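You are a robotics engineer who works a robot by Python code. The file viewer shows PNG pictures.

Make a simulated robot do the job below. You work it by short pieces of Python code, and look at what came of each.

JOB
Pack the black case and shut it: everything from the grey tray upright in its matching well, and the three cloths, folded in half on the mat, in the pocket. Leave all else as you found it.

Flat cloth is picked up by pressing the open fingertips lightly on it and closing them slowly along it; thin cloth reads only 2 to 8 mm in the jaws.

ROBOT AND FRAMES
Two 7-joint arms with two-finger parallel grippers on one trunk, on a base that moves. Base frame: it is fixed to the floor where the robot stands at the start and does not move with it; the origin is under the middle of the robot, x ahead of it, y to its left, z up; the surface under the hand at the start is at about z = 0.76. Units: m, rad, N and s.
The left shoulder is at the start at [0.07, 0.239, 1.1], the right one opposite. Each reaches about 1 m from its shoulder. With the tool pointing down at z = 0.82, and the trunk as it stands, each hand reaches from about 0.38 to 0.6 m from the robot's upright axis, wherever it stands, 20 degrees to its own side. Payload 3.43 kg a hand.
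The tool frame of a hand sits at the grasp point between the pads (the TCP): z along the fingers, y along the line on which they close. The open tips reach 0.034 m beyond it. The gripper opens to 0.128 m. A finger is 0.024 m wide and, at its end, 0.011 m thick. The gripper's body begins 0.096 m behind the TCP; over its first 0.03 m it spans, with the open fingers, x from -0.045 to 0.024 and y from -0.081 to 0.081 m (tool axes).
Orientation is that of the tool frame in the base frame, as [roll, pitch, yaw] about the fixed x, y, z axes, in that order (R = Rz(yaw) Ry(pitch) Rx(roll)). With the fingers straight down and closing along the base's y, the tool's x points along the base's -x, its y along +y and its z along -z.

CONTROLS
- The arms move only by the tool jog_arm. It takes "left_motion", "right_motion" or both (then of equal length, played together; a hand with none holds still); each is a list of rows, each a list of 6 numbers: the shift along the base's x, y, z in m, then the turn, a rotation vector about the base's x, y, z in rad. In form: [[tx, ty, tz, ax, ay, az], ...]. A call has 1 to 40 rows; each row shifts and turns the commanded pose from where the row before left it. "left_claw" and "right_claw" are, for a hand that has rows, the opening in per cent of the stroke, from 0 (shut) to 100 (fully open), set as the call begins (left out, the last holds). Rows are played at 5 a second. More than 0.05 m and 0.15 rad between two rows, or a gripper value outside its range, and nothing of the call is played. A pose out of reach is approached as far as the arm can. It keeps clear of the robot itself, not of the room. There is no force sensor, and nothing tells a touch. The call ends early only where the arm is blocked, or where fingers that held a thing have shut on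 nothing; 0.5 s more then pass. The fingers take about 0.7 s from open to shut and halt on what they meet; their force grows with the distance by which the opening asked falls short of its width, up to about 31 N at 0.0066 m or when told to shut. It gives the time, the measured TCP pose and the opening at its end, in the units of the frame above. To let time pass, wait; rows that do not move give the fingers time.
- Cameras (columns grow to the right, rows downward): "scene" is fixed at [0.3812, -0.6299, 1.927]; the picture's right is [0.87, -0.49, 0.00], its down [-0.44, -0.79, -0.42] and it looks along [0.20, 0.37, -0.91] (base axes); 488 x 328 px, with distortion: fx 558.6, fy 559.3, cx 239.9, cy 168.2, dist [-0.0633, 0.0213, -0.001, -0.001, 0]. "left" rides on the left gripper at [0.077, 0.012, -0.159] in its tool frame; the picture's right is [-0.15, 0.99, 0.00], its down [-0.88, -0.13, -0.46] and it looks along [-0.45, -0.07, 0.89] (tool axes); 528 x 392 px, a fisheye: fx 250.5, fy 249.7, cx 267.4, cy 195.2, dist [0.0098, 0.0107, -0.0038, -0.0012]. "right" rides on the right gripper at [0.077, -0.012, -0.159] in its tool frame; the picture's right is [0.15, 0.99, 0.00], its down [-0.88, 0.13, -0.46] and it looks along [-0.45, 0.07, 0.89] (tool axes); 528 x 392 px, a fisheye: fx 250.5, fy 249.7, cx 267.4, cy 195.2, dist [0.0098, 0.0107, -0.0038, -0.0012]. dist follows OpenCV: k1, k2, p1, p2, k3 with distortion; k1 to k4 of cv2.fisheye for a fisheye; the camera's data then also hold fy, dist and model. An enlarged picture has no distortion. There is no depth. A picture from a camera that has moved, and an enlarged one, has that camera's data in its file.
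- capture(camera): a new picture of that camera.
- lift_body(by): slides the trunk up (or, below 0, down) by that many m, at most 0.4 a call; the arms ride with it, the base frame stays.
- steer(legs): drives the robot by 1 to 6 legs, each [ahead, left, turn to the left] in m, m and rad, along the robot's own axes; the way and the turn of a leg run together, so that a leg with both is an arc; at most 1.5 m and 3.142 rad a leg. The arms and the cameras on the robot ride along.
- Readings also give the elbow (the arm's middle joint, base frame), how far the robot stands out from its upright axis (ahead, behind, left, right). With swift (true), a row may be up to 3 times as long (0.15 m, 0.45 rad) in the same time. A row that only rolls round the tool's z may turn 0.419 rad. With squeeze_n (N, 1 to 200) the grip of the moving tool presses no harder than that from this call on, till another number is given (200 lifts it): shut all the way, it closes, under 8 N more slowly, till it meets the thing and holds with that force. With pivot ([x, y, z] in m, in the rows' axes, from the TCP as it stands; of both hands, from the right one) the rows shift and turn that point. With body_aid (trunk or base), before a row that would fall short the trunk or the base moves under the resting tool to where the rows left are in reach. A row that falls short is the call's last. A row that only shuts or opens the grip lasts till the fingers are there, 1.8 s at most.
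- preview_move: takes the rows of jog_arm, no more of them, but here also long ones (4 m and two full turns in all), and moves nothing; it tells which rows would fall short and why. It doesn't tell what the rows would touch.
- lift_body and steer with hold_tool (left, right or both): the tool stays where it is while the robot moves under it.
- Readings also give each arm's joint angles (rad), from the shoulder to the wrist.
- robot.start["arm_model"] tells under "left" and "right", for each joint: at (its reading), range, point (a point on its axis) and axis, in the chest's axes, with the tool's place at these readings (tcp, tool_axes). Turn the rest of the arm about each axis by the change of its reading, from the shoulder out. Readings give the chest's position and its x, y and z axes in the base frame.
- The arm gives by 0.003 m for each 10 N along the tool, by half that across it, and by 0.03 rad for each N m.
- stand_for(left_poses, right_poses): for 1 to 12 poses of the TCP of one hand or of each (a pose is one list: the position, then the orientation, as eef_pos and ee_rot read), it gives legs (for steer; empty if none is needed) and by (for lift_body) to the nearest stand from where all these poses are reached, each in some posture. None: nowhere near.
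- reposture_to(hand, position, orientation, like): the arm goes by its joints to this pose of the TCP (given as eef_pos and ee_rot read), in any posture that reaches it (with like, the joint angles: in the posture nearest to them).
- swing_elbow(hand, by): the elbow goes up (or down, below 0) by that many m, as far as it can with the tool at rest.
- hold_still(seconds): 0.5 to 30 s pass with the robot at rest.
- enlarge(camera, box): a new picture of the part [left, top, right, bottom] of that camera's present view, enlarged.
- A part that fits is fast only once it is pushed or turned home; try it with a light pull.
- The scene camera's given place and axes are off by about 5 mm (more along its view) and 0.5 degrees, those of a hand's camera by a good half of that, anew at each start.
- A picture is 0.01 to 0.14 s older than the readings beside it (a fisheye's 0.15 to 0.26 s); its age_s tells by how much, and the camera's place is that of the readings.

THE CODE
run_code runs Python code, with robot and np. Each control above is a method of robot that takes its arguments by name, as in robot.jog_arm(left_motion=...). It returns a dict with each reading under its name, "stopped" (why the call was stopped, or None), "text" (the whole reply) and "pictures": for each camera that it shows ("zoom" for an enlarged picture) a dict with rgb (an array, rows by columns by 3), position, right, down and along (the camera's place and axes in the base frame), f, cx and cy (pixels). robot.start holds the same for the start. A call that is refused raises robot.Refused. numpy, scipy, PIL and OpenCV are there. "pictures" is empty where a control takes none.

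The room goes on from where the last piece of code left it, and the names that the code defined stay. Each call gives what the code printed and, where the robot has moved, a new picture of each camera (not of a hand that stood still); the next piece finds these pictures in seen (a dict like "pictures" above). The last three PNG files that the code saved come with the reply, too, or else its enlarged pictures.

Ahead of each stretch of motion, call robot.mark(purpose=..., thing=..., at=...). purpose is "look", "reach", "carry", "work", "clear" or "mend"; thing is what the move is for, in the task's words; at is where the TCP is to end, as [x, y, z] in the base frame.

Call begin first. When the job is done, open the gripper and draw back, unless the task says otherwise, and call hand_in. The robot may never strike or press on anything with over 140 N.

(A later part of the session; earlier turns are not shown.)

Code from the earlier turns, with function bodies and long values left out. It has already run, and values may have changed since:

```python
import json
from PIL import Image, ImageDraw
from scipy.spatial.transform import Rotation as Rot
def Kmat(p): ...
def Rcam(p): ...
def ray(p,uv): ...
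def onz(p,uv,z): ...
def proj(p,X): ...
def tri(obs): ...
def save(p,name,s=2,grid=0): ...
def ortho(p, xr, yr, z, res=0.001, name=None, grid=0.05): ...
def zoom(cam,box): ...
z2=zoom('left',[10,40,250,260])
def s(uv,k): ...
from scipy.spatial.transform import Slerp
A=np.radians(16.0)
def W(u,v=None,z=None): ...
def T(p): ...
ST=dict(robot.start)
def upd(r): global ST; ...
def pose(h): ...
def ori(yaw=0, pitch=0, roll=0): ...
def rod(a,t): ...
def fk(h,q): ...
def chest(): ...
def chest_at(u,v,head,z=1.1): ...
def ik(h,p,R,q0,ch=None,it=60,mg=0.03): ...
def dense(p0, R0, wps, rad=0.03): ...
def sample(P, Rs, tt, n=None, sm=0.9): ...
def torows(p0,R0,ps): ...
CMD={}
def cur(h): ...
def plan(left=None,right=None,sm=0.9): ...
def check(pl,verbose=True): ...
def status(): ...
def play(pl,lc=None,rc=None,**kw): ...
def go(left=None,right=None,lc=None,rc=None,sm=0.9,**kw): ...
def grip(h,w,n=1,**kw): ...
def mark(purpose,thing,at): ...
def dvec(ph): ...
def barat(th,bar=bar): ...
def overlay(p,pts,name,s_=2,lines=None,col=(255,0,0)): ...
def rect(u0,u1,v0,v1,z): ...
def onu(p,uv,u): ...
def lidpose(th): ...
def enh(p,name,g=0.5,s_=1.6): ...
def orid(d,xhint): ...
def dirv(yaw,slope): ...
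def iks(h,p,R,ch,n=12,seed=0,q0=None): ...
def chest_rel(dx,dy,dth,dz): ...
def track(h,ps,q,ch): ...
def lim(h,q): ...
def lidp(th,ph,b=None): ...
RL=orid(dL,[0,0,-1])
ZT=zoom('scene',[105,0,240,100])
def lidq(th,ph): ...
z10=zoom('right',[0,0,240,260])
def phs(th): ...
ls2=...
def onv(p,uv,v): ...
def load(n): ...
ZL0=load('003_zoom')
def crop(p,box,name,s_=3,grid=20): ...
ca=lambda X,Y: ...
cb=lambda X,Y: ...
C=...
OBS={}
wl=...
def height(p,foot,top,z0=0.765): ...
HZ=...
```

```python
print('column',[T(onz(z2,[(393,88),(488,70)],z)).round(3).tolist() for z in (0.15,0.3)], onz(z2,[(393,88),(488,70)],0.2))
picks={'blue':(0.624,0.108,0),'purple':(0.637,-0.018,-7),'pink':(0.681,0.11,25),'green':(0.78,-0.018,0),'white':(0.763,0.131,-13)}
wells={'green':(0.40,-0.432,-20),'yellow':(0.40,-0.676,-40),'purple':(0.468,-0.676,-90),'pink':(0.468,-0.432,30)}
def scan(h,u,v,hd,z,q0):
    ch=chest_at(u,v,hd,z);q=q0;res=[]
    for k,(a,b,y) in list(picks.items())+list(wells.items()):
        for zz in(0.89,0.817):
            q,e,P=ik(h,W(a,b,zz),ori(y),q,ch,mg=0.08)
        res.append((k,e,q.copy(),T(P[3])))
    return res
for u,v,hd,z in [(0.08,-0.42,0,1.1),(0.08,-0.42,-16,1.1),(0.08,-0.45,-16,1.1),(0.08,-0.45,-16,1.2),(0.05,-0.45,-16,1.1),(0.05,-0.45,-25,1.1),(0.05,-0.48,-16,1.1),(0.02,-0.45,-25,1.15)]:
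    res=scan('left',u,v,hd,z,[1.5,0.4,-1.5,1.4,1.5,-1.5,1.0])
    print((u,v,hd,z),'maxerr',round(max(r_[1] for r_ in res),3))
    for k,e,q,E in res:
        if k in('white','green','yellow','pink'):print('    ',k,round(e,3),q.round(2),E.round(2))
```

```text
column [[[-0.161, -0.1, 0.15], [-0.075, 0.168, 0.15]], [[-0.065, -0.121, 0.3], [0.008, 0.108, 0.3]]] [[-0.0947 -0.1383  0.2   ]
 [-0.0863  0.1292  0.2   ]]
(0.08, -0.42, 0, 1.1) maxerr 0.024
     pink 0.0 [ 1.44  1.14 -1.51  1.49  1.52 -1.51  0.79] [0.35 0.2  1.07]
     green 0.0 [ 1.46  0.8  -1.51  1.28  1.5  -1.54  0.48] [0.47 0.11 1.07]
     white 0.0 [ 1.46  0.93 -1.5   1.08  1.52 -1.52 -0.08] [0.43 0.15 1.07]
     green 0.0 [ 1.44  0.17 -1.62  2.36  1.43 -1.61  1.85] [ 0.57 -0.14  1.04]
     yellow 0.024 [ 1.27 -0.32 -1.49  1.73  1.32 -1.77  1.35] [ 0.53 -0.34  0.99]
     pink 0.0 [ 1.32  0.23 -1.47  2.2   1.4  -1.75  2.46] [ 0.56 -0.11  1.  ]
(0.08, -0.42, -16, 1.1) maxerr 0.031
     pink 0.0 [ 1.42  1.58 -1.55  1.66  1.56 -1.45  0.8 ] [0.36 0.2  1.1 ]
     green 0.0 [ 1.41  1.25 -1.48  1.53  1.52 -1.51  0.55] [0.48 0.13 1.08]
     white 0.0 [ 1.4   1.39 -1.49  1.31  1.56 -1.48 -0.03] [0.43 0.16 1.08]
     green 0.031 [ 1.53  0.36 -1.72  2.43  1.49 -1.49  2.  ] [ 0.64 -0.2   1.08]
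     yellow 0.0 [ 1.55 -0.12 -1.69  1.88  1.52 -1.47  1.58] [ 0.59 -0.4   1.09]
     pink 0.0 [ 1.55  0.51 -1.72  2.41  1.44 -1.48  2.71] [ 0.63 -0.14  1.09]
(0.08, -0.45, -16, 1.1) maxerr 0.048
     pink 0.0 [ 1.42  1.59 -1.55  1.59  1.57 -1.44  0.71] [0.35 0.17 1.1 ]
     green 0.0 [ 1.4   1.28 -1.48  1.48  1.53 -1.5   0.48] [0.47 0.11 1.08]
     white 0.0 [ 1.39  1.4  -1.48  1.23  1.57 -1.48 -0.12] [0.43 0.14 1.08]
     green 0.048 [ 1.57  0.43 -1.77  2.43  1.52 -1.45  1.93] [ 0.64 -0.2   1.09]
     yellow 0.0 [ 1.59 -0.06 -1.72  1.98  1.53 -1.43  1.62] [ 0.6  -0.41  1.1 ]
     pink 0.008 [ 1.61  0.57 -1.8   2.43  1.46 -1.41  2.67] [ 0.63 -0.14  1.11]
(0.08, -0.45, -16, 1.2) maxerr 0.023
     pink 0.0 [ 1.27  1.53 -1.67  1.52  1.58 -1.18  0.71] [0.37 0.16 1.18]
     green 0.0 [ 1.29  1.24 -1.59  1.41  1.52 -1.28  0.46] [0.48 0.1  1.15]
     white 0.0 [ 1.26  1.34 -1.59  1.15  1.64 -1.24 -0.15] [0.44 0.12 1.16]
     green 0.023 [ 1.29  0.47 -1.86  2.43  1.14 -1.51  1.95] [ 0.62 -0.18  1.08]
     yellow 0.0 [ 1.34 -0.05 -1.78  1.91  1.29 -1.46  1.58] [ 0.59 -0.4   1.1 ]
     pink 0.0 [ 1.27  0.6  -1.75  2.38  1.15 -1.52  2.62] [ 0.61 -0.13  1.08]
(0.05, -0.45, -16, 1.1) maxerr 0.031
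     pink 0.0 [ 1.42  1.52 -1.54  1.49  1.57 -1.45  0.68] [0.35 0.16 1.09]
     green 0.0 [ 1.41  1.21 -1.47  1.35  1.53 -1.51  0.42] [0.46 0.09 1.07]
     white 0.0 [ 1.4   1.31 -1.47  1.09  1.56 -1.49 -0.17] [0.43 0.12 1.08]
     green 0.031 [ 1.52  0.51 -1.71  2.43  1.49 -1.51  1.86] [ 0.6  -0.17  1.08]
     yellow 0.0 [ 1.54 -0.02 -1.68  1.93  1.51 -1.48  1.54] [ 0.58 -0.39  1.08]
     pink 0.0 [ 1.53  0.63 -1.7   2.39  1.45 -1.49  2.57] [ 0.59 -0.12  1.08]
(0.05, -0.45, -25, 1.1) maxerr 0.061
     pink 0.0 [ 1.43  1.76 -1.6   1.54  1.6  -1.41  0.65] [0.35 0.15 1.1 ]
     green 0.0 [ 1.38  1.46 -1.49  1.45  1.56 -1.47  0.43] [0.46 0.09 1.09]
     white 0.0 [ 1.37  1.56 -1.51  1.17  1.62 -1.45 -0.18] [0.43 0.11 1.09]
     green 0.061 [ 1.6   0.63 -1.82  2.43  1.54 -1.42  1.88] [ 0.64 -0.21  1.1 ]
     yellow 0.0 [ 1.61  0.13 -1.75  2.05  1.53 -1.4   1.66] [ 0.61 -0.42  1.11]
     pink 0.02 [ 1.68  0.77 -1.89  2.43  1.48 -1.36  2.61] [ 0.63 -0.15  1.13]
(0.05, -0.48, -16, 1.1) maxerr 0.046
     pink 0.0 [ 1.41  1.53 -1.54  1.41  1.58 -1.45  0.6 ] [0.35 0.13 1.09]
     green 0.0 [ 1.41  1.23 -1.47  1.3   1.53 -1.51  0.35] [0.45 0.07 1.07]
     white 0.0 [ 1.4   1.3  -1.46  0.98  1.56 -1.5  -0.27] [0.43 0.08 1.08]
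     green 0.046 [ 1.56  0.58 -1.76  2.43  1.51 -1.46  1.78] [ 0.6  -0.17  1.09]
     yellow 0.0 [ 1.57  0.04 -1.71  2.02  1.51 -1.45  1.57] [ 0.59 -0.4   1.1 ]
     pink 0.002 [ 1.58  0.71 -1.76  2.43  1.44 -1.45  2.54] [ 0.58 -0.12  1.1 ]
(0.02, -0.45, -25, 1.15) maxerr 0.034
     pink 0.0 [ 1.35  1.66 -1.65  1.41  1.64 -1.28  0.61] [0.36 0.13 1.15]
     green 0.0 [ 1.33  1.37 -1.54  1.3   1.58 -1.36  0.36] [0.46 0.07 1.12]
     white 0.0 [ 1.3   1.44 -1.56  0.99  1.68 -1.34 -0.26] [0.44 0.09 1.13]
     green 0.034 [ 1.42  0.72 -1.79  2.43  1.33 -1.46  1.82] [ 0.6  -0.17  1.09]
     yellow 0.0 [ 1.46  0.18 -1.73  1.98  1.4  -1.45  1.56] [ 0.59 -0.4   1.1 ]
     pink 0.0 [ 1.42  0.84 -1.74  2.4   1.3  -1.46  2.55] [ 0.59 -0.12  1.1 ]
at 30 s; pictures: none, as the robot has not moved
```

```python
wells={'green':(0.40,-0.432,0),'yellow':(0.40,-0.676,-20),'purple':(0.468,-0.676,0),'teal':(0.468,-0.554,-90),'pink':(0.468,-0.432,30)}
for u,v,hd,z in [(0.06,0.03,0,1.1),(0.08,0.0,0,1.1),(0.08,0.05,0,1.1),(0.06,0.0,10,1.1),(0.08,-0.05,5,1.1),(0.04,0.05,10,1.1)]:
    res=scan('right',u,v,hd,z,[1.5,0.3,-1.3,1.2,-1.5,1.5,-1.0])
    print((u,v,hd,z),'maxerr',round(max(r_[1] for r_ in res),3))
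    for k,e,q,E in res:
        if k in('white','green','yellow','pink','teal'):print('    ',k,round(e,3),q.round(2),E.round(2))
```

```text
(0.06, 0.03, 0, 1.1) maxerr 0.044
     pink 0.0 [ 1.46  0.07 -1.54  1.35 -1.68  1.57 -2.3 ] [ 0.55 -0.2   1.06]
     green 0.0 [ 1.47  0.21 -1.51  1.13 -1.68  1.56 -2.22] [ 0.55 -0.27  1.06]
     white 0.0 [ 1.47 -0.11 -1.52  0.87 -1.69  1.56 -1.94] [ 0.55 -0.13  1.06]
     green 0.0 [ 1.37  1.63 -1.55  2.37 -1.69  1.44 -2.39] [ 0.13 -0.64  1.1 ]
     yellow 0.0 [ 1.38  1.78 -1.56  1.75 -1.56  1.39 -2.82] [ 0.07 -0.63  1.11]
     teal 0.0 [ 0.23  1.66 -0.45  1.95 -1.57  1.33 -1.22] [ 0.15 -0.63  1.13]
     pink 0.003 [ 1.31  1.48 -1.45  2.21 -1.67  1.48 -2.92] [ 0.2  -0.63  1.09]
(0.08, 0.0, 0, 1.1) maxerr 0.027
     pink 0.0 [ 1.46  0.01 -1.54  1.36 -1.68  1.57 -2.24] [ 0.57 -0.21  1.06]
     green 0.0 [ 1.47  0.19 -1.52  1.19 -1.68  1.56 -2.14] [ 0.57 -0.28  1.06]
     white 0.0 [ 1.47 -0.15 -1.52  0.89 -1.68  1.56 -1.88] [ 0.56 -0.14  1.06]
     green 0.011 [ 1.32  1.61 -1.51  2.43 -1.68  1.44 -2.31] [ 0.16 -0.67  1.1 ]
     yellow 0.0 [ 1.33  1.83 -1.54  1.88 -1.57  1.37 -2.74] [ 0.07 -0.66  1.12]
     teal 0.0 [ 0.58  1.66 -0.79  2.07 -1.6   1.35 -1.13] [ 0.16 -0.67  1.13]
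     pink 0.0 [ 0.61  1.42 -0.68  2.31 -1.71  1.6  -2.84] [ 0.22 -0.66  1.05]
(0.08, 0.05, 0, 1.1) maxerr 0.054
     pink 0.0 [ 1.45  0.13 -1.53  1.47 -1.69  1.58 -2.24] [ 0.57 -0.21  1.05]
     green 0.0 [ 1.46  0.29 -1.51  1.27 -1.68  1.57 -2.17] [ 0.56 -0.28  1.06]
     white 0.0 [ 1.46 -0.01 -1.51  1.06 -1.69  1.57 -1.85] [ 0.57 -0.15  1.06]
     green 0.0 [ 1.37  1.71 -1.56  2.38 -1.69  1.42 -2.46] [ 0.12 -0.62  1.11]
     yellow 0.0 [ 1.37  1.82 -1.57  1.72 -1.55  1.38 -2.89] [ 0.07 -0.61  1.12]
     teal 0.0 [ 0.32  1.75 -0.63  1.95 -1.52  1.23 -1.29] [ 0.15 -0.61  1.16]
     pink 0.013 [ 1.47  1.54 -1.63  2.25 -1.69  1.46 -2.92] [ 0.19 -0.61  1.1 ]
(0.06, 0.0, 10, 1.1) maxerr 0.036
     pink 0.0 [ 1.45  0.24 -1.52  1.47 -1.69  1.58 -2.17] [ 0.59 -0.22  1.05]
     green 0.0 [ 1.45  0.42 -1.49  1.31 -1.68  1.57 -2.08] [ 0.59 -0.3   1.06]
     white 0.0 [ 1.46  0.1  -1.5   1.06 -1.7   1.57 -1.79] [ 0.59 -0.16  1.06]
     green 0.016 [ 1.32  1.85 -1.57  2.43 -1.67  1.37 -2.38] [ 0.16 -0.65  1.12]
     yellow 0.0 [ 1.35  2.05 -1.61  1.87 -1.54  1.32 -2.8 ] [ 0.07 -0.64  1.14]
     teal 0.0 [ 1.03  1.87 -1.34  2.08 -1.57  1.25 -1.17] [ 0.16 -0.65  1.16]
     pink 0.0 [ 1.02  1.72 -1.25  2.33 -1.67  1.36 -2.85] [ 0.22 -0.65  1.13]
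(0.08, -0.05, 5, 1.1) maxerr 0.044
     pink 0.0 [ 1.46  0.01 -1.54  1.32 -1.68  1.57 -2.19] [ 0.59 -0.22  1.06]
     green 0.0 [ 1.46  0.21 -1.52  1.21 -1.67  1.56 -2.06] [ 0.59 -0.3   1.06]
     white 0.0 [ 1.47 -0.15 -1.52  0.84 -1.68  1.55 -1.84] [ 0.57 -0.15  1.06]
     green 0.044 [ 1.21  1.61 -1.42  2.43 -1.63  1.43 -2.23] [ 0.22 -0.71  1.1 ]
     yellow 0.0 [ 1.23  1.97 -1.52  2.04 -1.57  1.29 -2.62] [ 0.08 -0.7   1.15]
     teal 0.0 [ 1.2   1.72 -1.4   2.21 -1.64  1.38 -0.98] [ 0.17 -0.71  1.12]
     pink 0.0 [ 1.18  1.5  -1.35  2.42 -1.7   1.49 -2.65] [ 0.26 -0.7   1.09]
(0.04, 0.05, 10, 1.1) maxerr 0.062
     pink 0.0 [ 1.44  0.34 -1.5   1.51 -1.69  1.59 -2.24] [ 0.57 -0.21  1.05]
     green 0.0 [ 1.44  0.49 -1.48  1.29 -1.68  1.57 -2.18] [ 0.56 -0.28  1.06]
     white 0.0 [ 1.45  0.2  -1.48  1.1  -1.7   1.58 -1.84] [ 0.57 -0.15  1.06]
     green 0.0 [ 1.38  1.9  -1.6   2.35 -1.67  1.38 -2.51] [ 0.11 -0.6   1.12]
     yellow 0.003 [ 1.52  1.99 -1.68  1.68 -1.57  1.41 -2.92] [ 0.08 -0.6   1.11]
     teal 0.0 [ 0.86  1.87 -1.22  1.91 -1.49  1.2  -1.34] [ 0.15 -0.6   1.17]
     pink 0.015 [-0.03  2.02 -0.56  2.23 -1.57  0.86 -2.92] [ 0.25 -0.55  1.27]
at 30 s; pictures: none, as the robot has not moved
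```

```python
p,R=cur('right'); pe=p+W(-0.045*dvec(66)+np.array([0,0,0.002]))
mark('clear','black case lid',pe)
r=go(right=[(p+W(-0.006*dvec(66)+np.array([0,0,0.002])),R,0.008),(pe,R,0.02)],rc=0.025); status()
z=zoom('right',[170,60,370,260]); overlay(z,None,'a.png',1.6,ls2)
```

```text
left T [ 0.3087 -0.5071  0.8008] open 0.0 elbow [ 0.378 -0.163  1.028] q [ 1.44 -0.08 -2.08  2.07  0.1  -1.65  2.01] dev [-0.8  2.6  0.4] 0.006
right T [ 0.6989 -0.555   1.1822] open 0.0251 elbow [ 0.222 -0.683  1.099] q [ 1.52  0.36 -0.93  1.31 -2.41  1.14 -1.04] dev [ 0.5 -0.  -1.4] 0.007
t 32.1 base [-0.1403 -0.2015] head -15.7 chest z 1.0999 stopped None
at 32 s; pictures: scene, right, a.png
```

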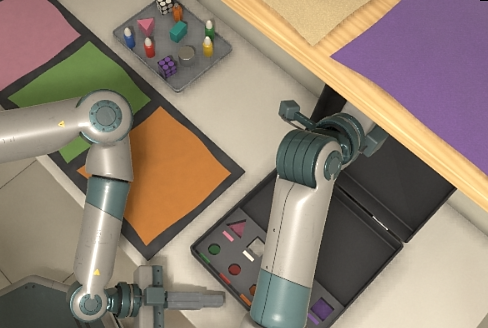

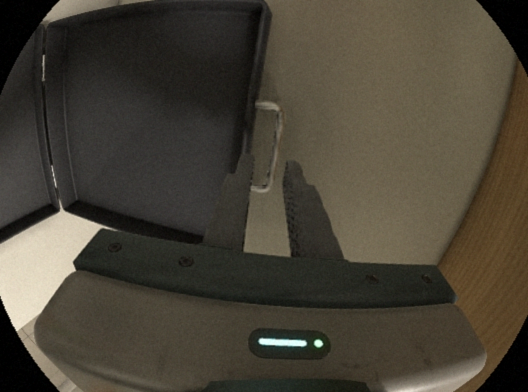

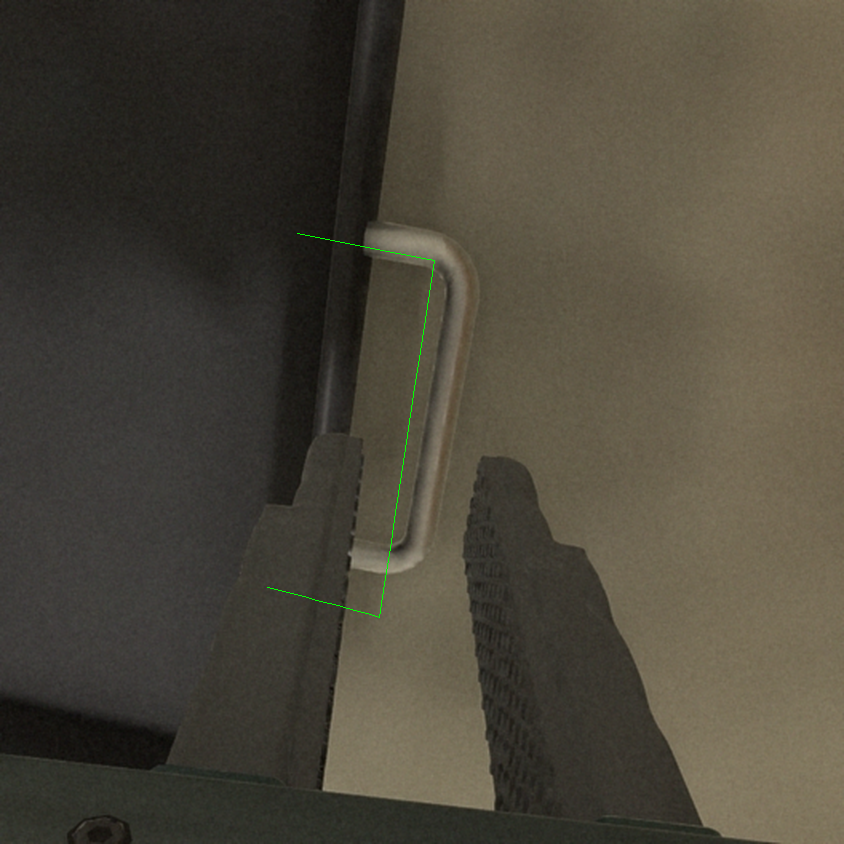

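```python
ZH=z
for th in (98,101,103,105,107):
    P=W(np.array([barat(th,np.array([0.361,-0.506,0.832])),barat(th,np.array([0.3262,-0.555,0.832])),barat(th,np.array([0.345,-0.604,0.832]))]))
    print(th,((proj(ZH,P)+.5)*1.6).round(0).tolist())
pR=[(W(0.62,-0.555,1.17),ori(-90,52)),(W(0.45,-0.535,0.935),ori(-90,0))]
pL=[(W(0.285,-0.46,0.85),RL),(W(0.37,-0.25,0.94),Slerp([0,1],Rot.concatenate([RL,ori(-16)]))(0.55)),(W(0.31,0.02,0.99),ori(-16))]
pl=plan(left=pL,right=pR);check(pl)
for h in pl:
  q=ST[h+'_joint angles']
  for p,R in pl[h][::2]:
    q,e,P=ik(h,p,R,q);print(h,T(p).round(3),q.round(2),T(P[3]).round(2),T(P[5]).round(2))
```

```text
98 [[297.0, 234.0], [405.0, 455.0], [318.0, 601.0]]
101 [[315.0, 228.0], [416.0, 435.0], [333.0, 575.0]]
103 [[323.0, 224.0], [421.0, 423.0], [340.0, 559.0]]
105 [[330.0, 221.0], [424.0, 411.0], [345.0, 544.0]]
107 [[334.0, 217.0], [425.0, 400.0], [349.0, 530.0]]
left 16 rows; ikerr 0.0001 q [ 2.01  1.24 -1.62  2.42  1.94 -1.7   1.21] elbow end [0.251 0.348 1.171] max [0.422 0.348 1.191] wrist max [0.31  0.02  1.226]
right 16 rows; ikerr 0.0001 q [ 1.39  0.47 -1.07  1.54 -1.76  1.98 -0.85] elbow end [ 0.194 -0.716  1.044] max [ 0.223 -0.684  1.114] wrist max [ 0.478 -0.535  1.308]
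every row is in reach
left [ 0.305 -0.501  0.809] [ 1.45 -0.08 -2.07  2.09  0.12 -1.66  2.  ] [ 0.38 -0.16  1.03] [ 0.14 -0.36  0.9 ]
left [ 0.293 -0.448  0.853] [ 1.51  0.   -2.    2.3   0.22 -1.77  2.  ] [ 0.4  -0.13  1.06] [ 0.13 -0.31  0.96]
left [ 0.319 -0.376  0.886] [ 1.6   0.21 -1.84  2.44  0.53 -1.68  1.96] [ 0.42 -0.05  1.1 ] [ 0.17 -0.26  1.03]
left [ 0.349 -0.303  0.917] [ 1.71  0.45 -1.71  2.46  0.91 -1.53  1.84] [0.42 0.06 1.15] [ 0.23 -0.22  1.1 ]
left [ 0.363 -0.227  0.944] [ 1.81  0.66 -1.65  2.44  1.26 -1.44  1.66] [0.39 0.15 1.18] [ 0.27 -0.17  1.15]
left [ 0.347 -0.145  0.959] [ 1.88  0.85 -1.62  2.47  1.52 -1.46  1.53] [0.36 0.22 1.19] [ 0.28 -0.11  1.18]
left [ 0.329 -0.064  0.975] [ 1.95  1.05 -1.62  2.47  1.76 -1.54  1.37] [0.31 0.29 1.19] [ 0.3  -0.04  1.21]
left [0.313 0.008 0.988] [ 2.    1.21 -1.62  2.43  1.92 -1.67  1.23] [0.26 0.34 1.17] [0.31 0.01 1.22]
right [ 0.692 -0.555  1.183] [ 1.53  0.36 -0.93  1.31 -2.38  1.16 -1.05] [ 0.22 -0.68  1.1 ] [ 0.48 -0.56  1.28]
right [ 0.654 -0.555  1.176] [ 1.55  0.4  -0.93  1.39 -2.29  1.32 -1.03] [ 0.21 -0.7   1.11] [ 0.45 -0.56  1.3 ]
right [ 0.609 -0.553  1.151] [ 1.56  0.44 -0.93  1.47 -2.18  1.51 -1.01] [ 0.2  -0.71  1.11] [ 0.43 -0.55  1.31]
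right [ 0.575 -0.55   1.108] [ 1.53  0.45 -0.95  1.51 -2.09  1.64 -0.98] [ 0.2  -0.71  1.1 ] [ 0.43 -0.55  1.29]
right [ 0.542 -0.546  1.062] [ 1.5   0.46 -0.97  1.53 -2.    1.76 -0.95] [ 0.2  -0.72  1.09] [ 0.43 -0.55  1.27]
right [ 0.509 -0.542  1.017] [ 1.46  0.46 -0.99  1.54 -1.92  1.86 -0.92] [ 0.2  -0.72  1.08] [ 0.44 -0.54  1.24]
right [ 0.476 -0.538  0.972] [ 1.41  0.46 -1.01  1.55 -1.84  1.94 -0.88] [ 0.2  -0.72  1.06] [ 0.44 -0.54  1.21]
right [ 0.454 -0.535  0.94 ] [ 1.39  0.46 -1.05  1.54 -1.78  1.98 -0.86] [ 0.19 -0.72  1.04] [ 0.45 -0.54  1.18]
at 32 s; pictures: scene
```

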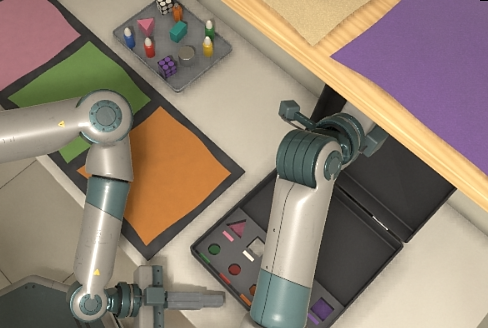

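```python
pR=[(W(0.625,-0.555,1.155),ori(-90,55)),(W(0.44,-0.53,0.935),ori(-90,0))]
pL=[(W(0.285,-0.46,0.85),RL),(W(0.385,-0.25,0.94),Slerp([0,1],Rot.concatenate([RL,ori(-16)]))(0.55)),(W(0.36,0.02,0.99),ori(-16))]
mark('clear','black case lid',pR[-1][0])
r=go(left=pL,right=pR,rc=0.128); status()
```

```text
left T [0.3595 0.0227 0.9902] open 0.0 elbow [0.256 0.342 1.173] q [ 2.01  1.22 -1.67  2.29  1.89 -1.7   1.08] dev [-0.5  2.7  0.2] 0.002
right T [ 0.441  -0.5292  0.9337] open 0.128 elbow [ 0.179 -0.739  1.105] q [ 1.57  0.54 -1.37  1.6  -1.57  1.77 -0.78] dev [ 1.   0.8 -1.3] 0.005
t 36.6 base [-0.1403 -0.2015] head -15.7 chest z 1.0989 stopped None
at 37 s; pictures: scene, right, left
```

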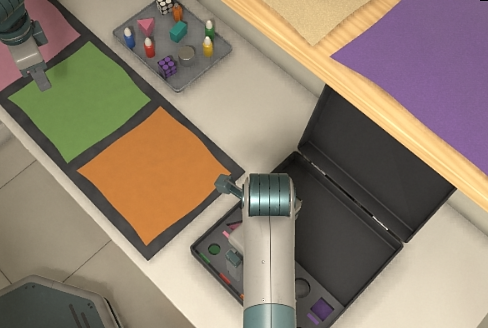

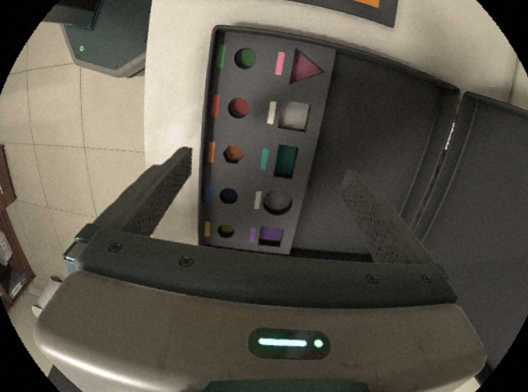

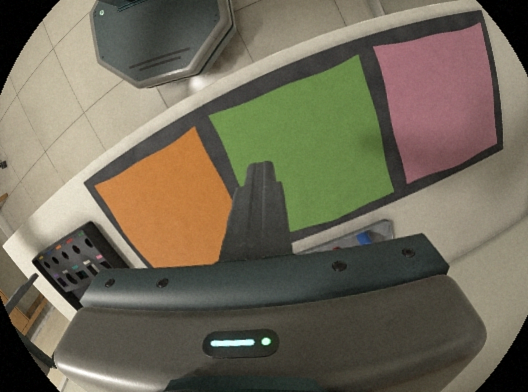

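```python
R4=seen['right'];L4=seen['left'];SC4=seen['scene']
ZW1=zoom('right',[205,30,335,145]);ZW2=zoom('right',[195,135,320,255]);ZWL=zoom('left',[30,215,125,305])
ZW0=zoom('right',[190,15,470,265])
ZC1=zoom('left',[75,40,300,275]);ZC2=zoom('left',[300,0,515,240])
save(ZW1,'a.png',2,50);save(ZW2,'b.png',2,50);save(ZWL,'c.png',2,50)
```

```text
at 37 s; pictures: a.png, b.png, c.png
```

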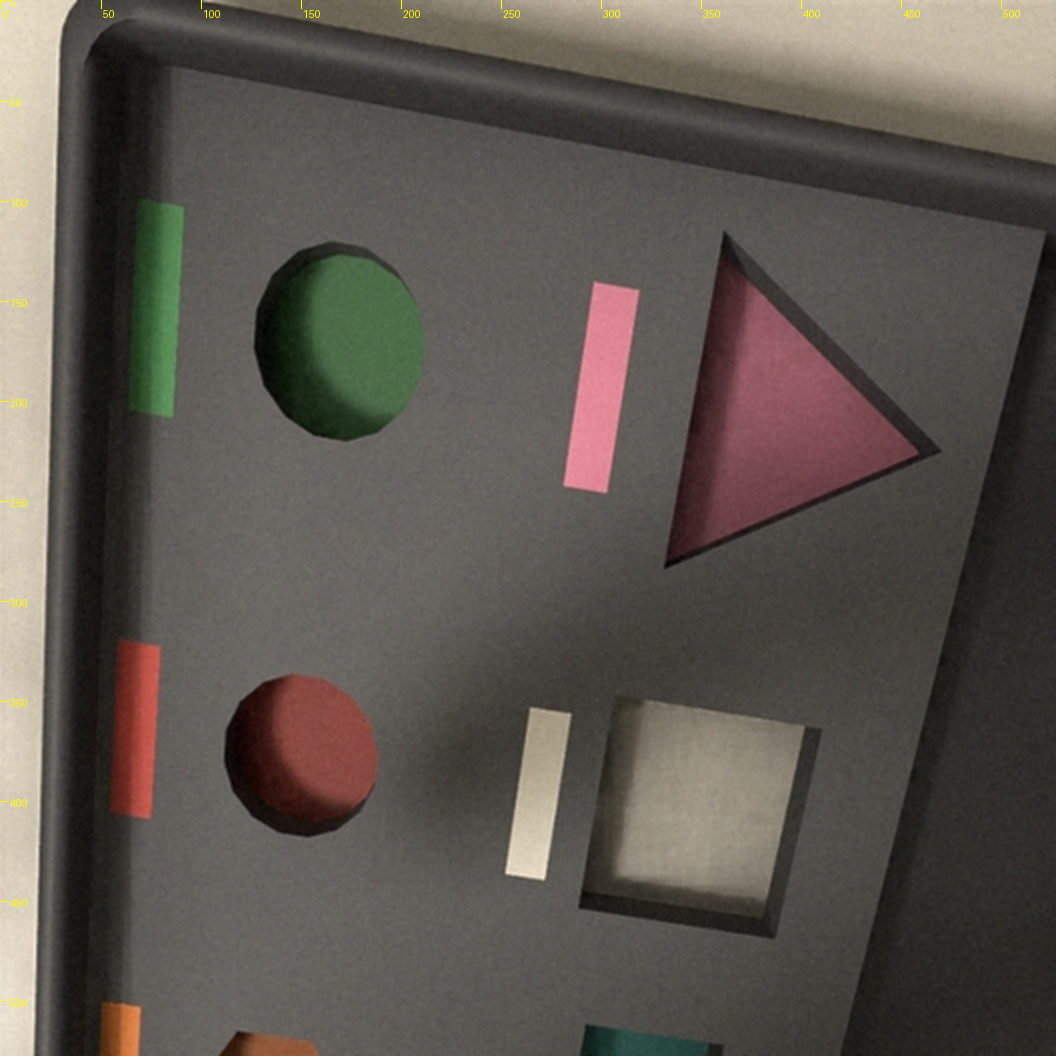

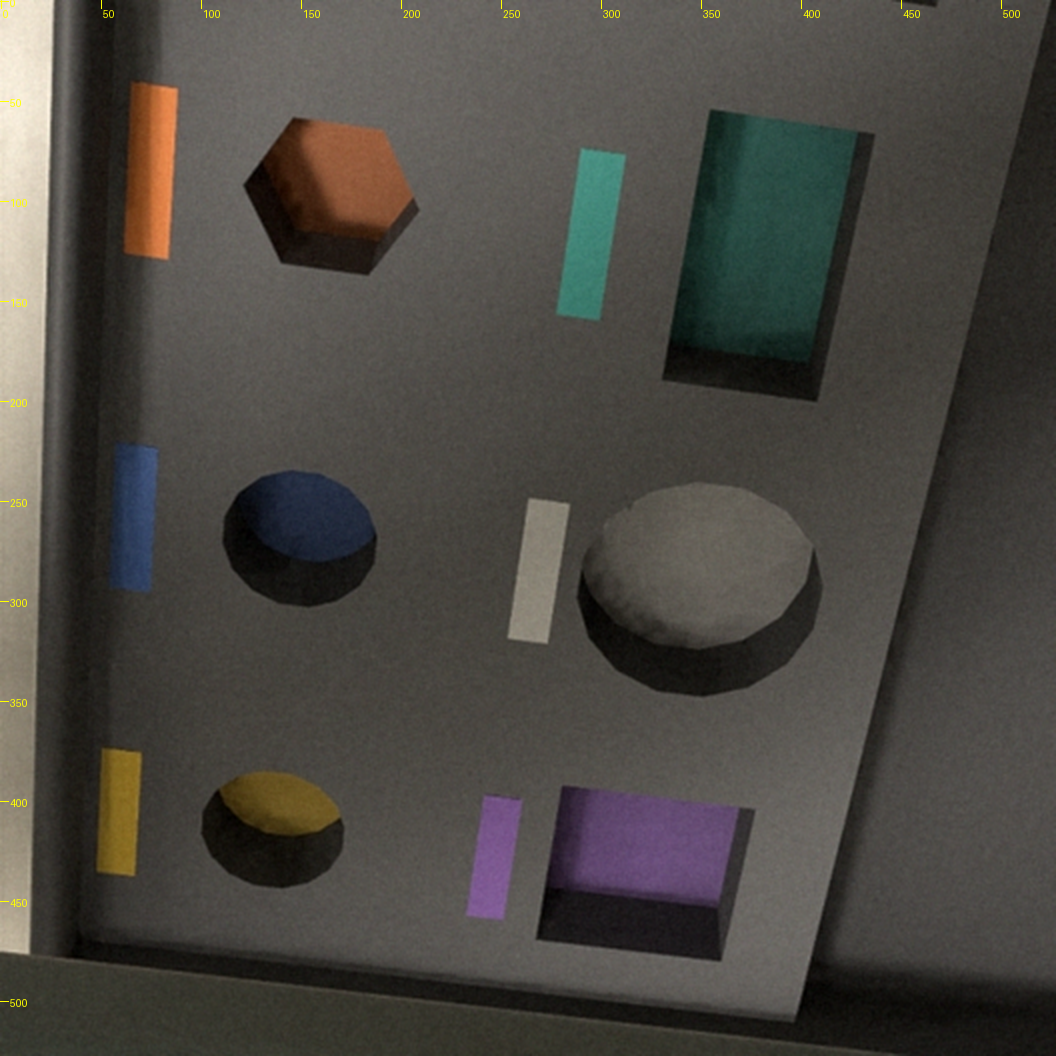

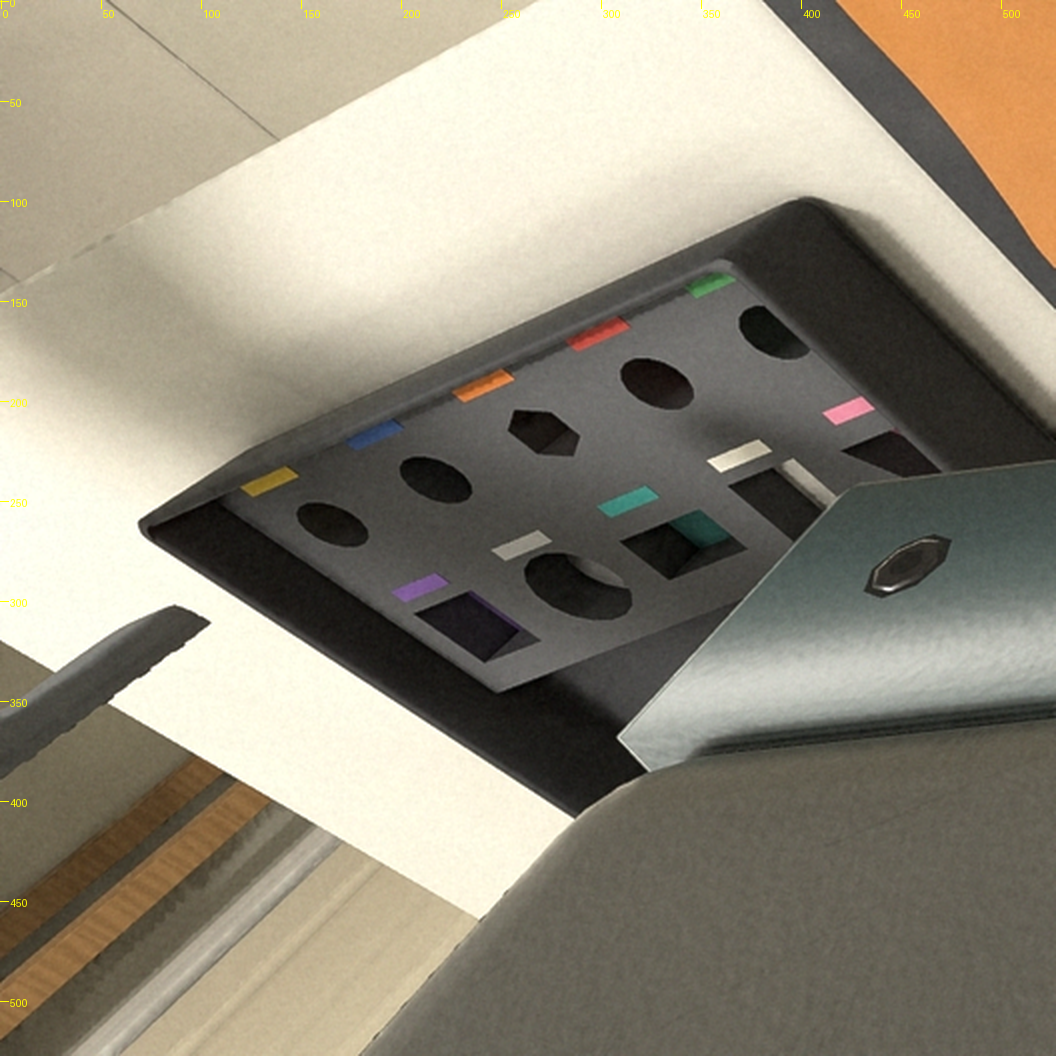

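```python
def leg_to(u,v,hd):
    b=ST['robot x, y, heading'];p=W(u,v,0)[:2]-np.array(b[:2]);th=A+np.radians(hd)-b[2]
    c,s_=np.cos(b[2]),np.sin(b[2]);d=np.array([c*p[0]+s_*p[1],-s_*p[0]+c*p[1]])
    if abs(th)>1e-4:
        V=np.array([[np.sin(th),-(1-np.cos(th))],[1-np.cos(th),np.sin(th)]])/th;d=np.linalg.solve(V,d)
    return [float(d[0]),float(d[1]),float(th)]
lg=leg_to(0.06,0.04,3);print(lg)
mark('reach','grey tray',W(0.68,-0.09,0.934))
r=upd(robot.steer(legs=[lg]));CMD.clear();status()
```

```text
[0.17320705391952262, 0.2633050657740262, 0.3256125578789226]
left T [0.4477 0.3087 0.9902] open 0.0 elbow [0.271 0.594 1.173] q [ 2.01  1.22 -1.67  2.29  1.89 -1.7   1.08] dev  
right T [ 0.6574 -0.2082  0.9339] open 0.128 elbow [ 0.453 -0.474  1.105] q [ 1.57  0.54 -1.37  1.6  -1.57  1.77 -0.78] dev  
t 43.1 base [ 0.0116 -0.026 ] head -2.0 chest z 1.0989 stopped stopped in leg 1: the robot was blocked (the scanner: something stands in an arm's way); the commanded pose is now the measured one
at 43 s; pictures: scene, right, left
```

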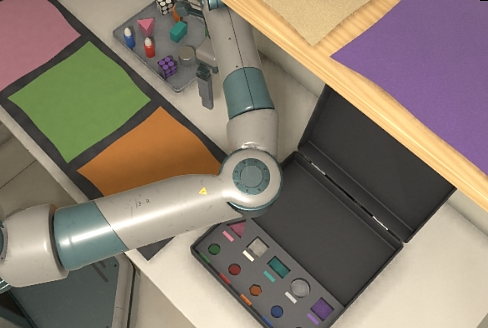

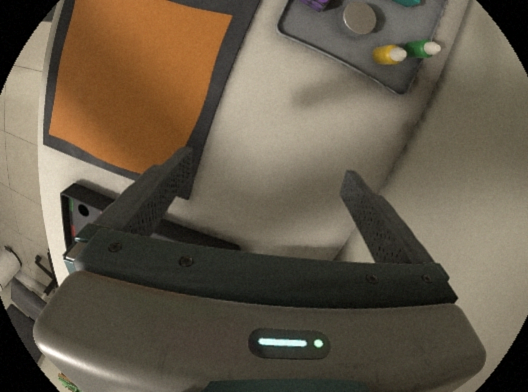

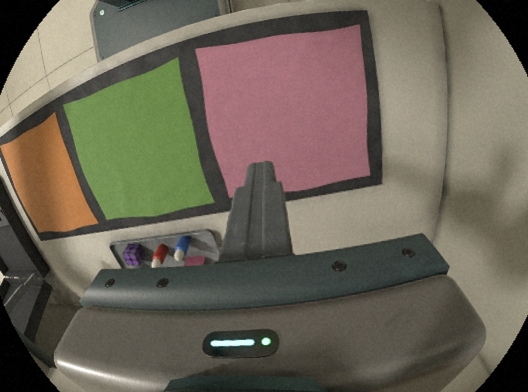

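```python
print(r['text'][-400:])
L5=seen['left'];R5=seen['right'];SC5=seen['scene']
print(T(onz(L5,[(441,10),(448,100),(442,225)],0.762)))
ZC3=zoom('left',[185,0,395,215]);ZC4=zoom('left',[0,40,225,275]);ZT5=zoom('right',[270,0,470,100]);ZO5=zoom('right',[35,0,265,205]);ZSW=zoom('scene',[185,205,345,328])
zz=zoom('left',[330,0,528,200]);save(zz,'a.png',1.5,50);save(ZSW,'b.png',2.2,50);save(ZT5,'c.png',2,50)
print(ST['stands out'])
```

```text
, 1.105]
trunk travel left (down, up): [-0.579, 0.361]
robot x, y, heading: [0.0183, -0.0218, 0.245]
stands out: [0.73, 0.3, 0.7, 0.51]
chest position: [0.0255, -0.0193, 1.0989]
chest axes: [[0.9707, 0.2403, -0.0038], [-0.2403, 0.9707, -0.0009], [0.0035, 0.0018, 1.0]]
stopped in leg 1: the robot was blocked (the scanner: something stands in an arm's way); the commanded pose is now the measured one
[[0.2759 0.6377 0.762 ]
 [0.4382 0.6369 0.762 ]
 [0.7121 0.656  0.762 ]]
[0.73, 0.3, 0.7, 0.51]
at 43 s; pictures: a.png, b.png, c.png
```

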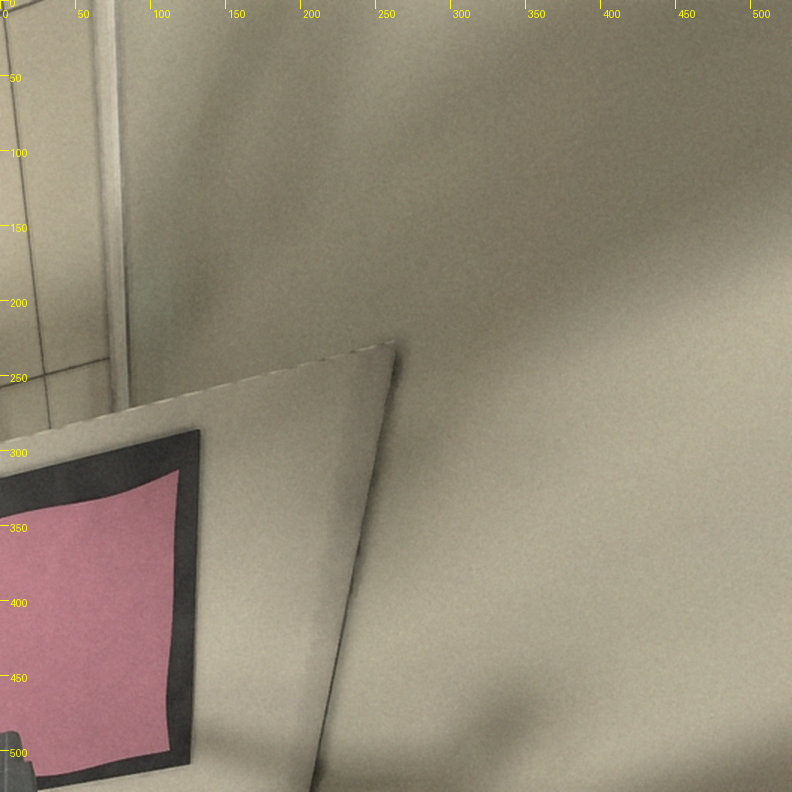

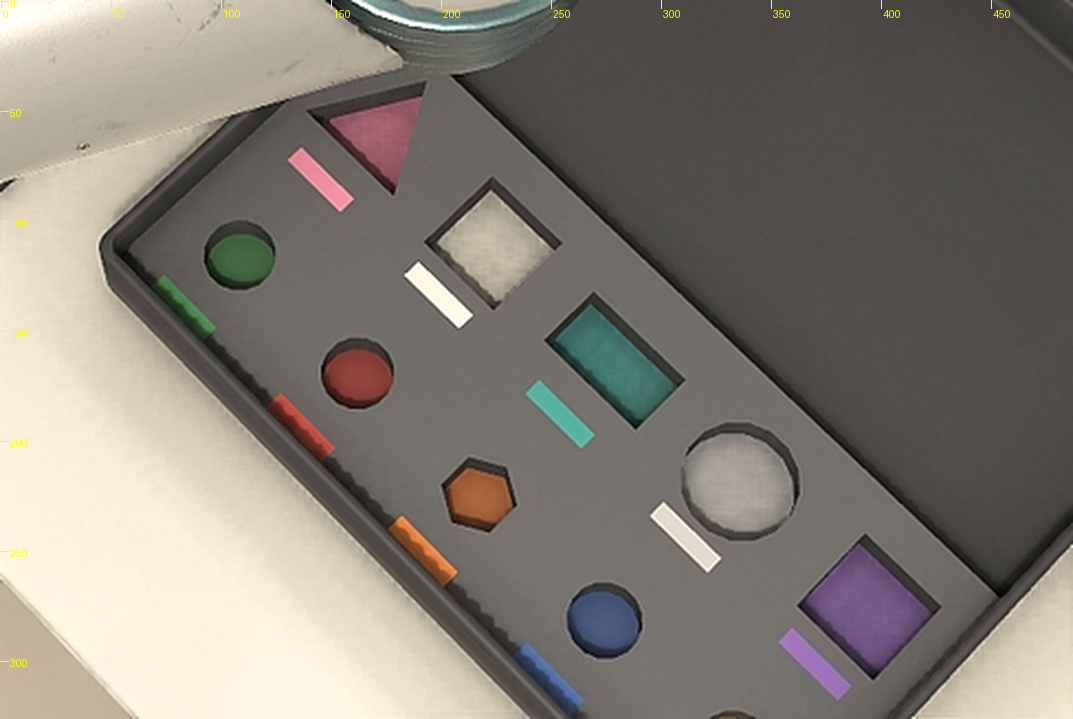

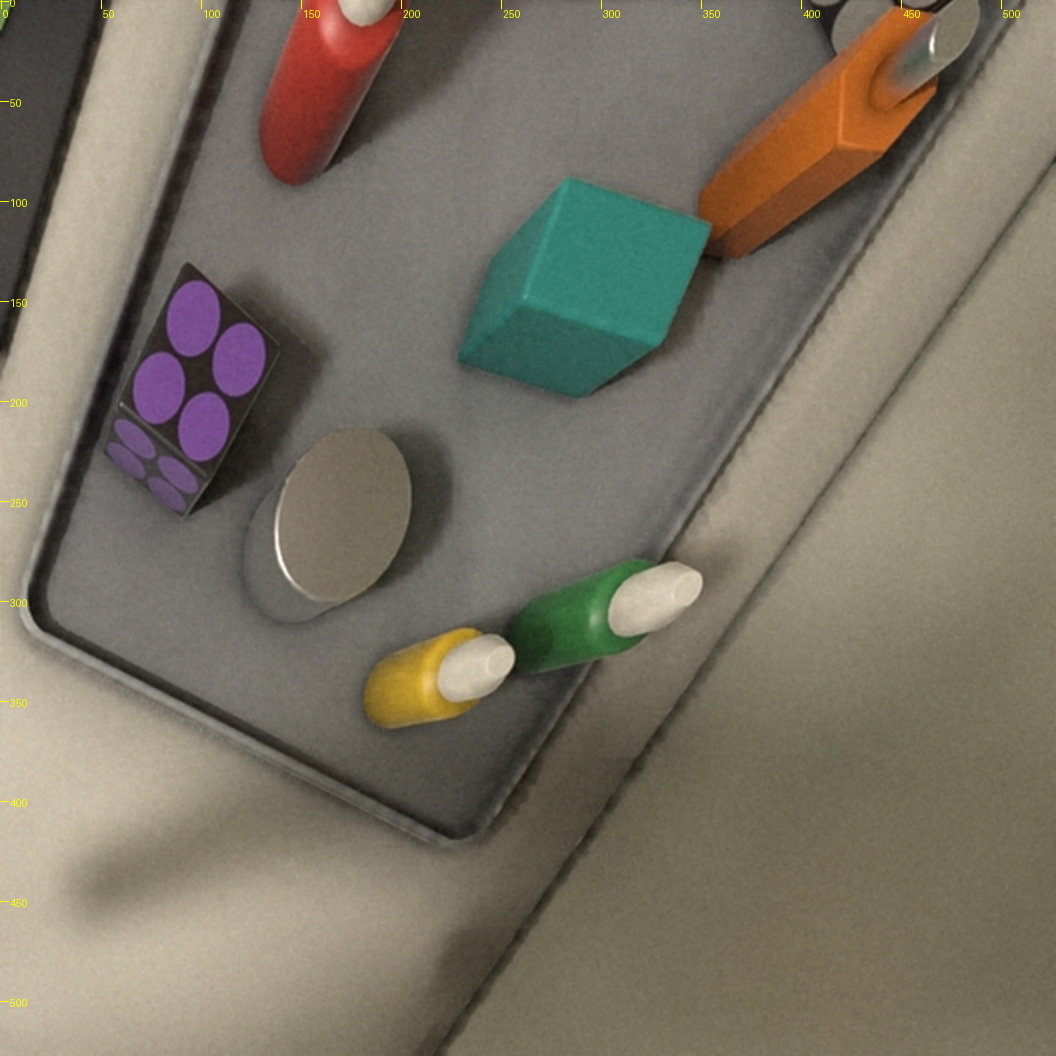

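```python
pl=plan(left=[(W(0.49,0.285,0.875),pose('left')[1])]);check(pl)
q=ST['left_joint angles']
for p,R in pl['left']:
    q,e,P=ik('left',p,R,q);print(T(p).round(3),q.round(2),T(P[3]).round(3))
picks={'blue':(0.624,0.108,0),'pink':(0.681,0.11,25),'green':(0.78,-0.018,0),'white':(0.763,0.131,-13)}
wells={'green':(0.40,-0.432,-90),'yellow':(0.40,-0.676,-90),'pink':(0.468,-0.432,-90)}
for u,v,hd,z in [(0.07,0.0,2,1.1),(0.07,0.01,0,1.1),(0.075,0.01,2,1.1)]:
    res=scan('right',u,v,hd,z,[1.5,0.3,-1.3,1.2,-1.5,1.5,-1.0])
    print((u,v,hd,z),'maxerr',round(max(r_[1] for r_ in res),3))
    for k,e,q,E in res[3:]:print('    ',k,round(e,3),q.round(2),E.round(2))
```

```text
left 5 rows; ikerr 0.0002 q [ 1.78  1.12 -1.79  2.24  1.62 -1.49  1.1 ] elbow end [0.32  0.577 1.136] max [0.32  0.595 1.169] wrist max [0.49  0.307 1.215]
every row is in reach
[0.452 0.307 0.979] [ 1.99  1.2  -1.68  2.28  1.86 -1.68  1.09] [0.28  0.595 1.169]
[0.462 0.301 0.952] [ 1.93  1.18 -1.72  2.28  1.8  -1.63  1.09] [0.29  0.591 1.161]
[0.476 0.293 0.914] [ 1.86  1.15 -1.76  2.26  1.71 -1.56  1.09] [0.305 0.585 1.149]
[0.486 0.287 0.886] [ 1.8   1.13 -1.78  2.24  1.65 -1.51  1.1 ] [0.316 0.579 1.139]
[0.49  0.285 0.875] [ 1.78  1.12 -1.79  2.24  1.62 -1.49  1.1 ] [0.32  0.577 1.136]
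(0.07, 0.0, 2, 1.1) maxerr 0.009
     white 0.0 [ 1.47 -0.11 -1.52  0.89 -1.68  1.56 -1.88] [ 0.56 -0.14  1.06]
     green 0.009 [ 1.29  1.64 -1.49  2.43 -1.69  1.43 -0.74] [ 0.16 -0.66  1.1 ]
     yellow 0.0 [ 1.31  1.86 -1.54  1.87 -1.56  1.35 -1.53] [ 0.07 -0.66  1.13]
     pink 0.0 [ 1.27  1.5  -1.41  2.3  -1.68  1.47 -0.74] [ 0.22 -0.66  1.09]
(0.07, 0.01, 0, 1.1) maxerr 0.0
     white 0.0 [ 1.47 -0.14 -1.52  0.86 -1.68  1.55 -1.91] [ 0.55 -0.14  1.06]
     green 0.0 [ 1.33  1.61 -1.51  2.43 -1.7   1.44 -0.74] [ 0.15 -0.66  1.1 ]
     yellow 0.0 [ 1.34  1.81 -1.54  1.83 -1.57  1.37 -1.55] [ 0.07 -0.65  1.12]
     pink 0.0 [ 1.3   1.47 -1.44  2.26 -1.68  1.48 -0.77] [ 0.21 -0.65  1.09]
(0.075, 0.01, 2, 1.1) maxerr 0.007
     white 0.0 [ 1.47 -0.07 -1.52  0.96 -1.68  1.56 -1.85] [ 0.57 -0.15  1.06]
     green 0.007 [ 1.3   1.68 -1.51  2.43 -1.69  1.42 -0.77] [ 0.15 -0.65  1.11]
     yellow 0.0 [ 1.32  1.87 -1.54  1.85 -1.55  1.35 -1.56] [ 0.07 -0.65  1.13]
     pink 0.0 [ 1.27  1.53 -1.42  2.29 -1.68  1.46 -0.77] [ 0.21 -0.65  1.09]
at 43 s; pictures: scene
```

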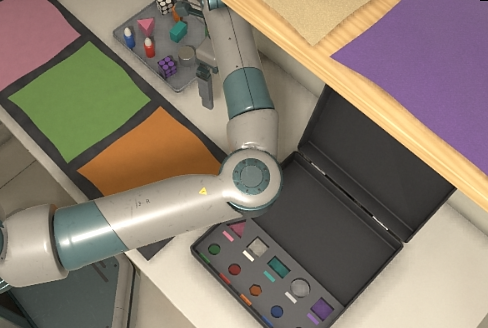

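```python
mark('mend','left arm clear of the side wall',W(0.48,0.298,0.872))
r=go(left=[(W(0.48,0.298,0.872),pose('left')[1])])
r=upd(robot.swing_elbow(hand='left',by=0.17));status()
```

```text
left T [0.4803 0.2975 0.8723] open 0.0 elbow [0.304 0.549 1.258] q [ 2.36  0.98 -2.55  2.26  1.72 -1.1   1.04] dev [ 0.3 -0.5  0.3] 0.002
right T [ 0.6574 -0.2085  0.9339] open 0.128 elbow [ 0.453 -0.474  1.105] q [ 1.57  0.54 -1.37  1.6  -1.57  1.77 -0.78] dev  
t 46.3 base [ 0.0116 -0.026 ] head -2.0 chest z 1.0979 stopped None
at 46 s; pictures: scene, left
```

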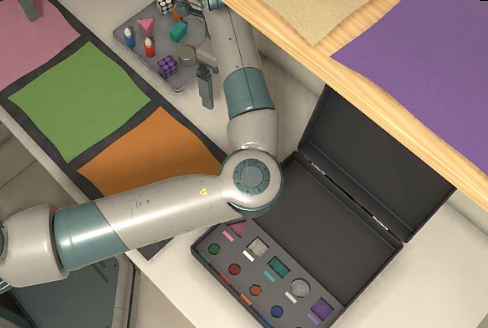

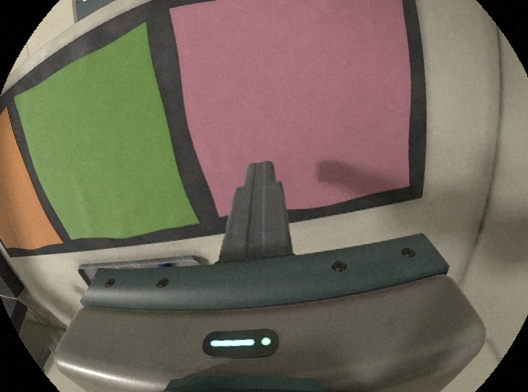

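```python
L6=seen['left']
lg=leg_to(0.068,0.002,-2.0);lg[2]=0.0;print(lg)
mark('reach','grey tray',pose('right')[0])
r=upd(robot.steer(legs=[lg],hold_tool='right'));CMD.clear();status();print(ST['stands out'])
```

```text
[0.055416053537706574, 0.02993344867644607, 0.0]
left T [0.5363 0.326  0.872 ] open 0.0 elbow [0.36  0.577 1.258] q [ 2.35  0.98 -2.55  2.26  1.72 -1.1   1.04] dev  
right T [ 0.6572 -0.208   0.9335] open 0.128 elbow [ 0.48  -0.491  1.1  ] q [ 1.56  0.66 -1.35  1.82 -1.54  1.78 -0.68] dev  
t 48.5 base [0.0754 0.0032] head -2.2 chest z 1.0979 stopped None
[0.68, 0.3, 0.67, 0.55]
at 48 s; pictures: scene, left
```

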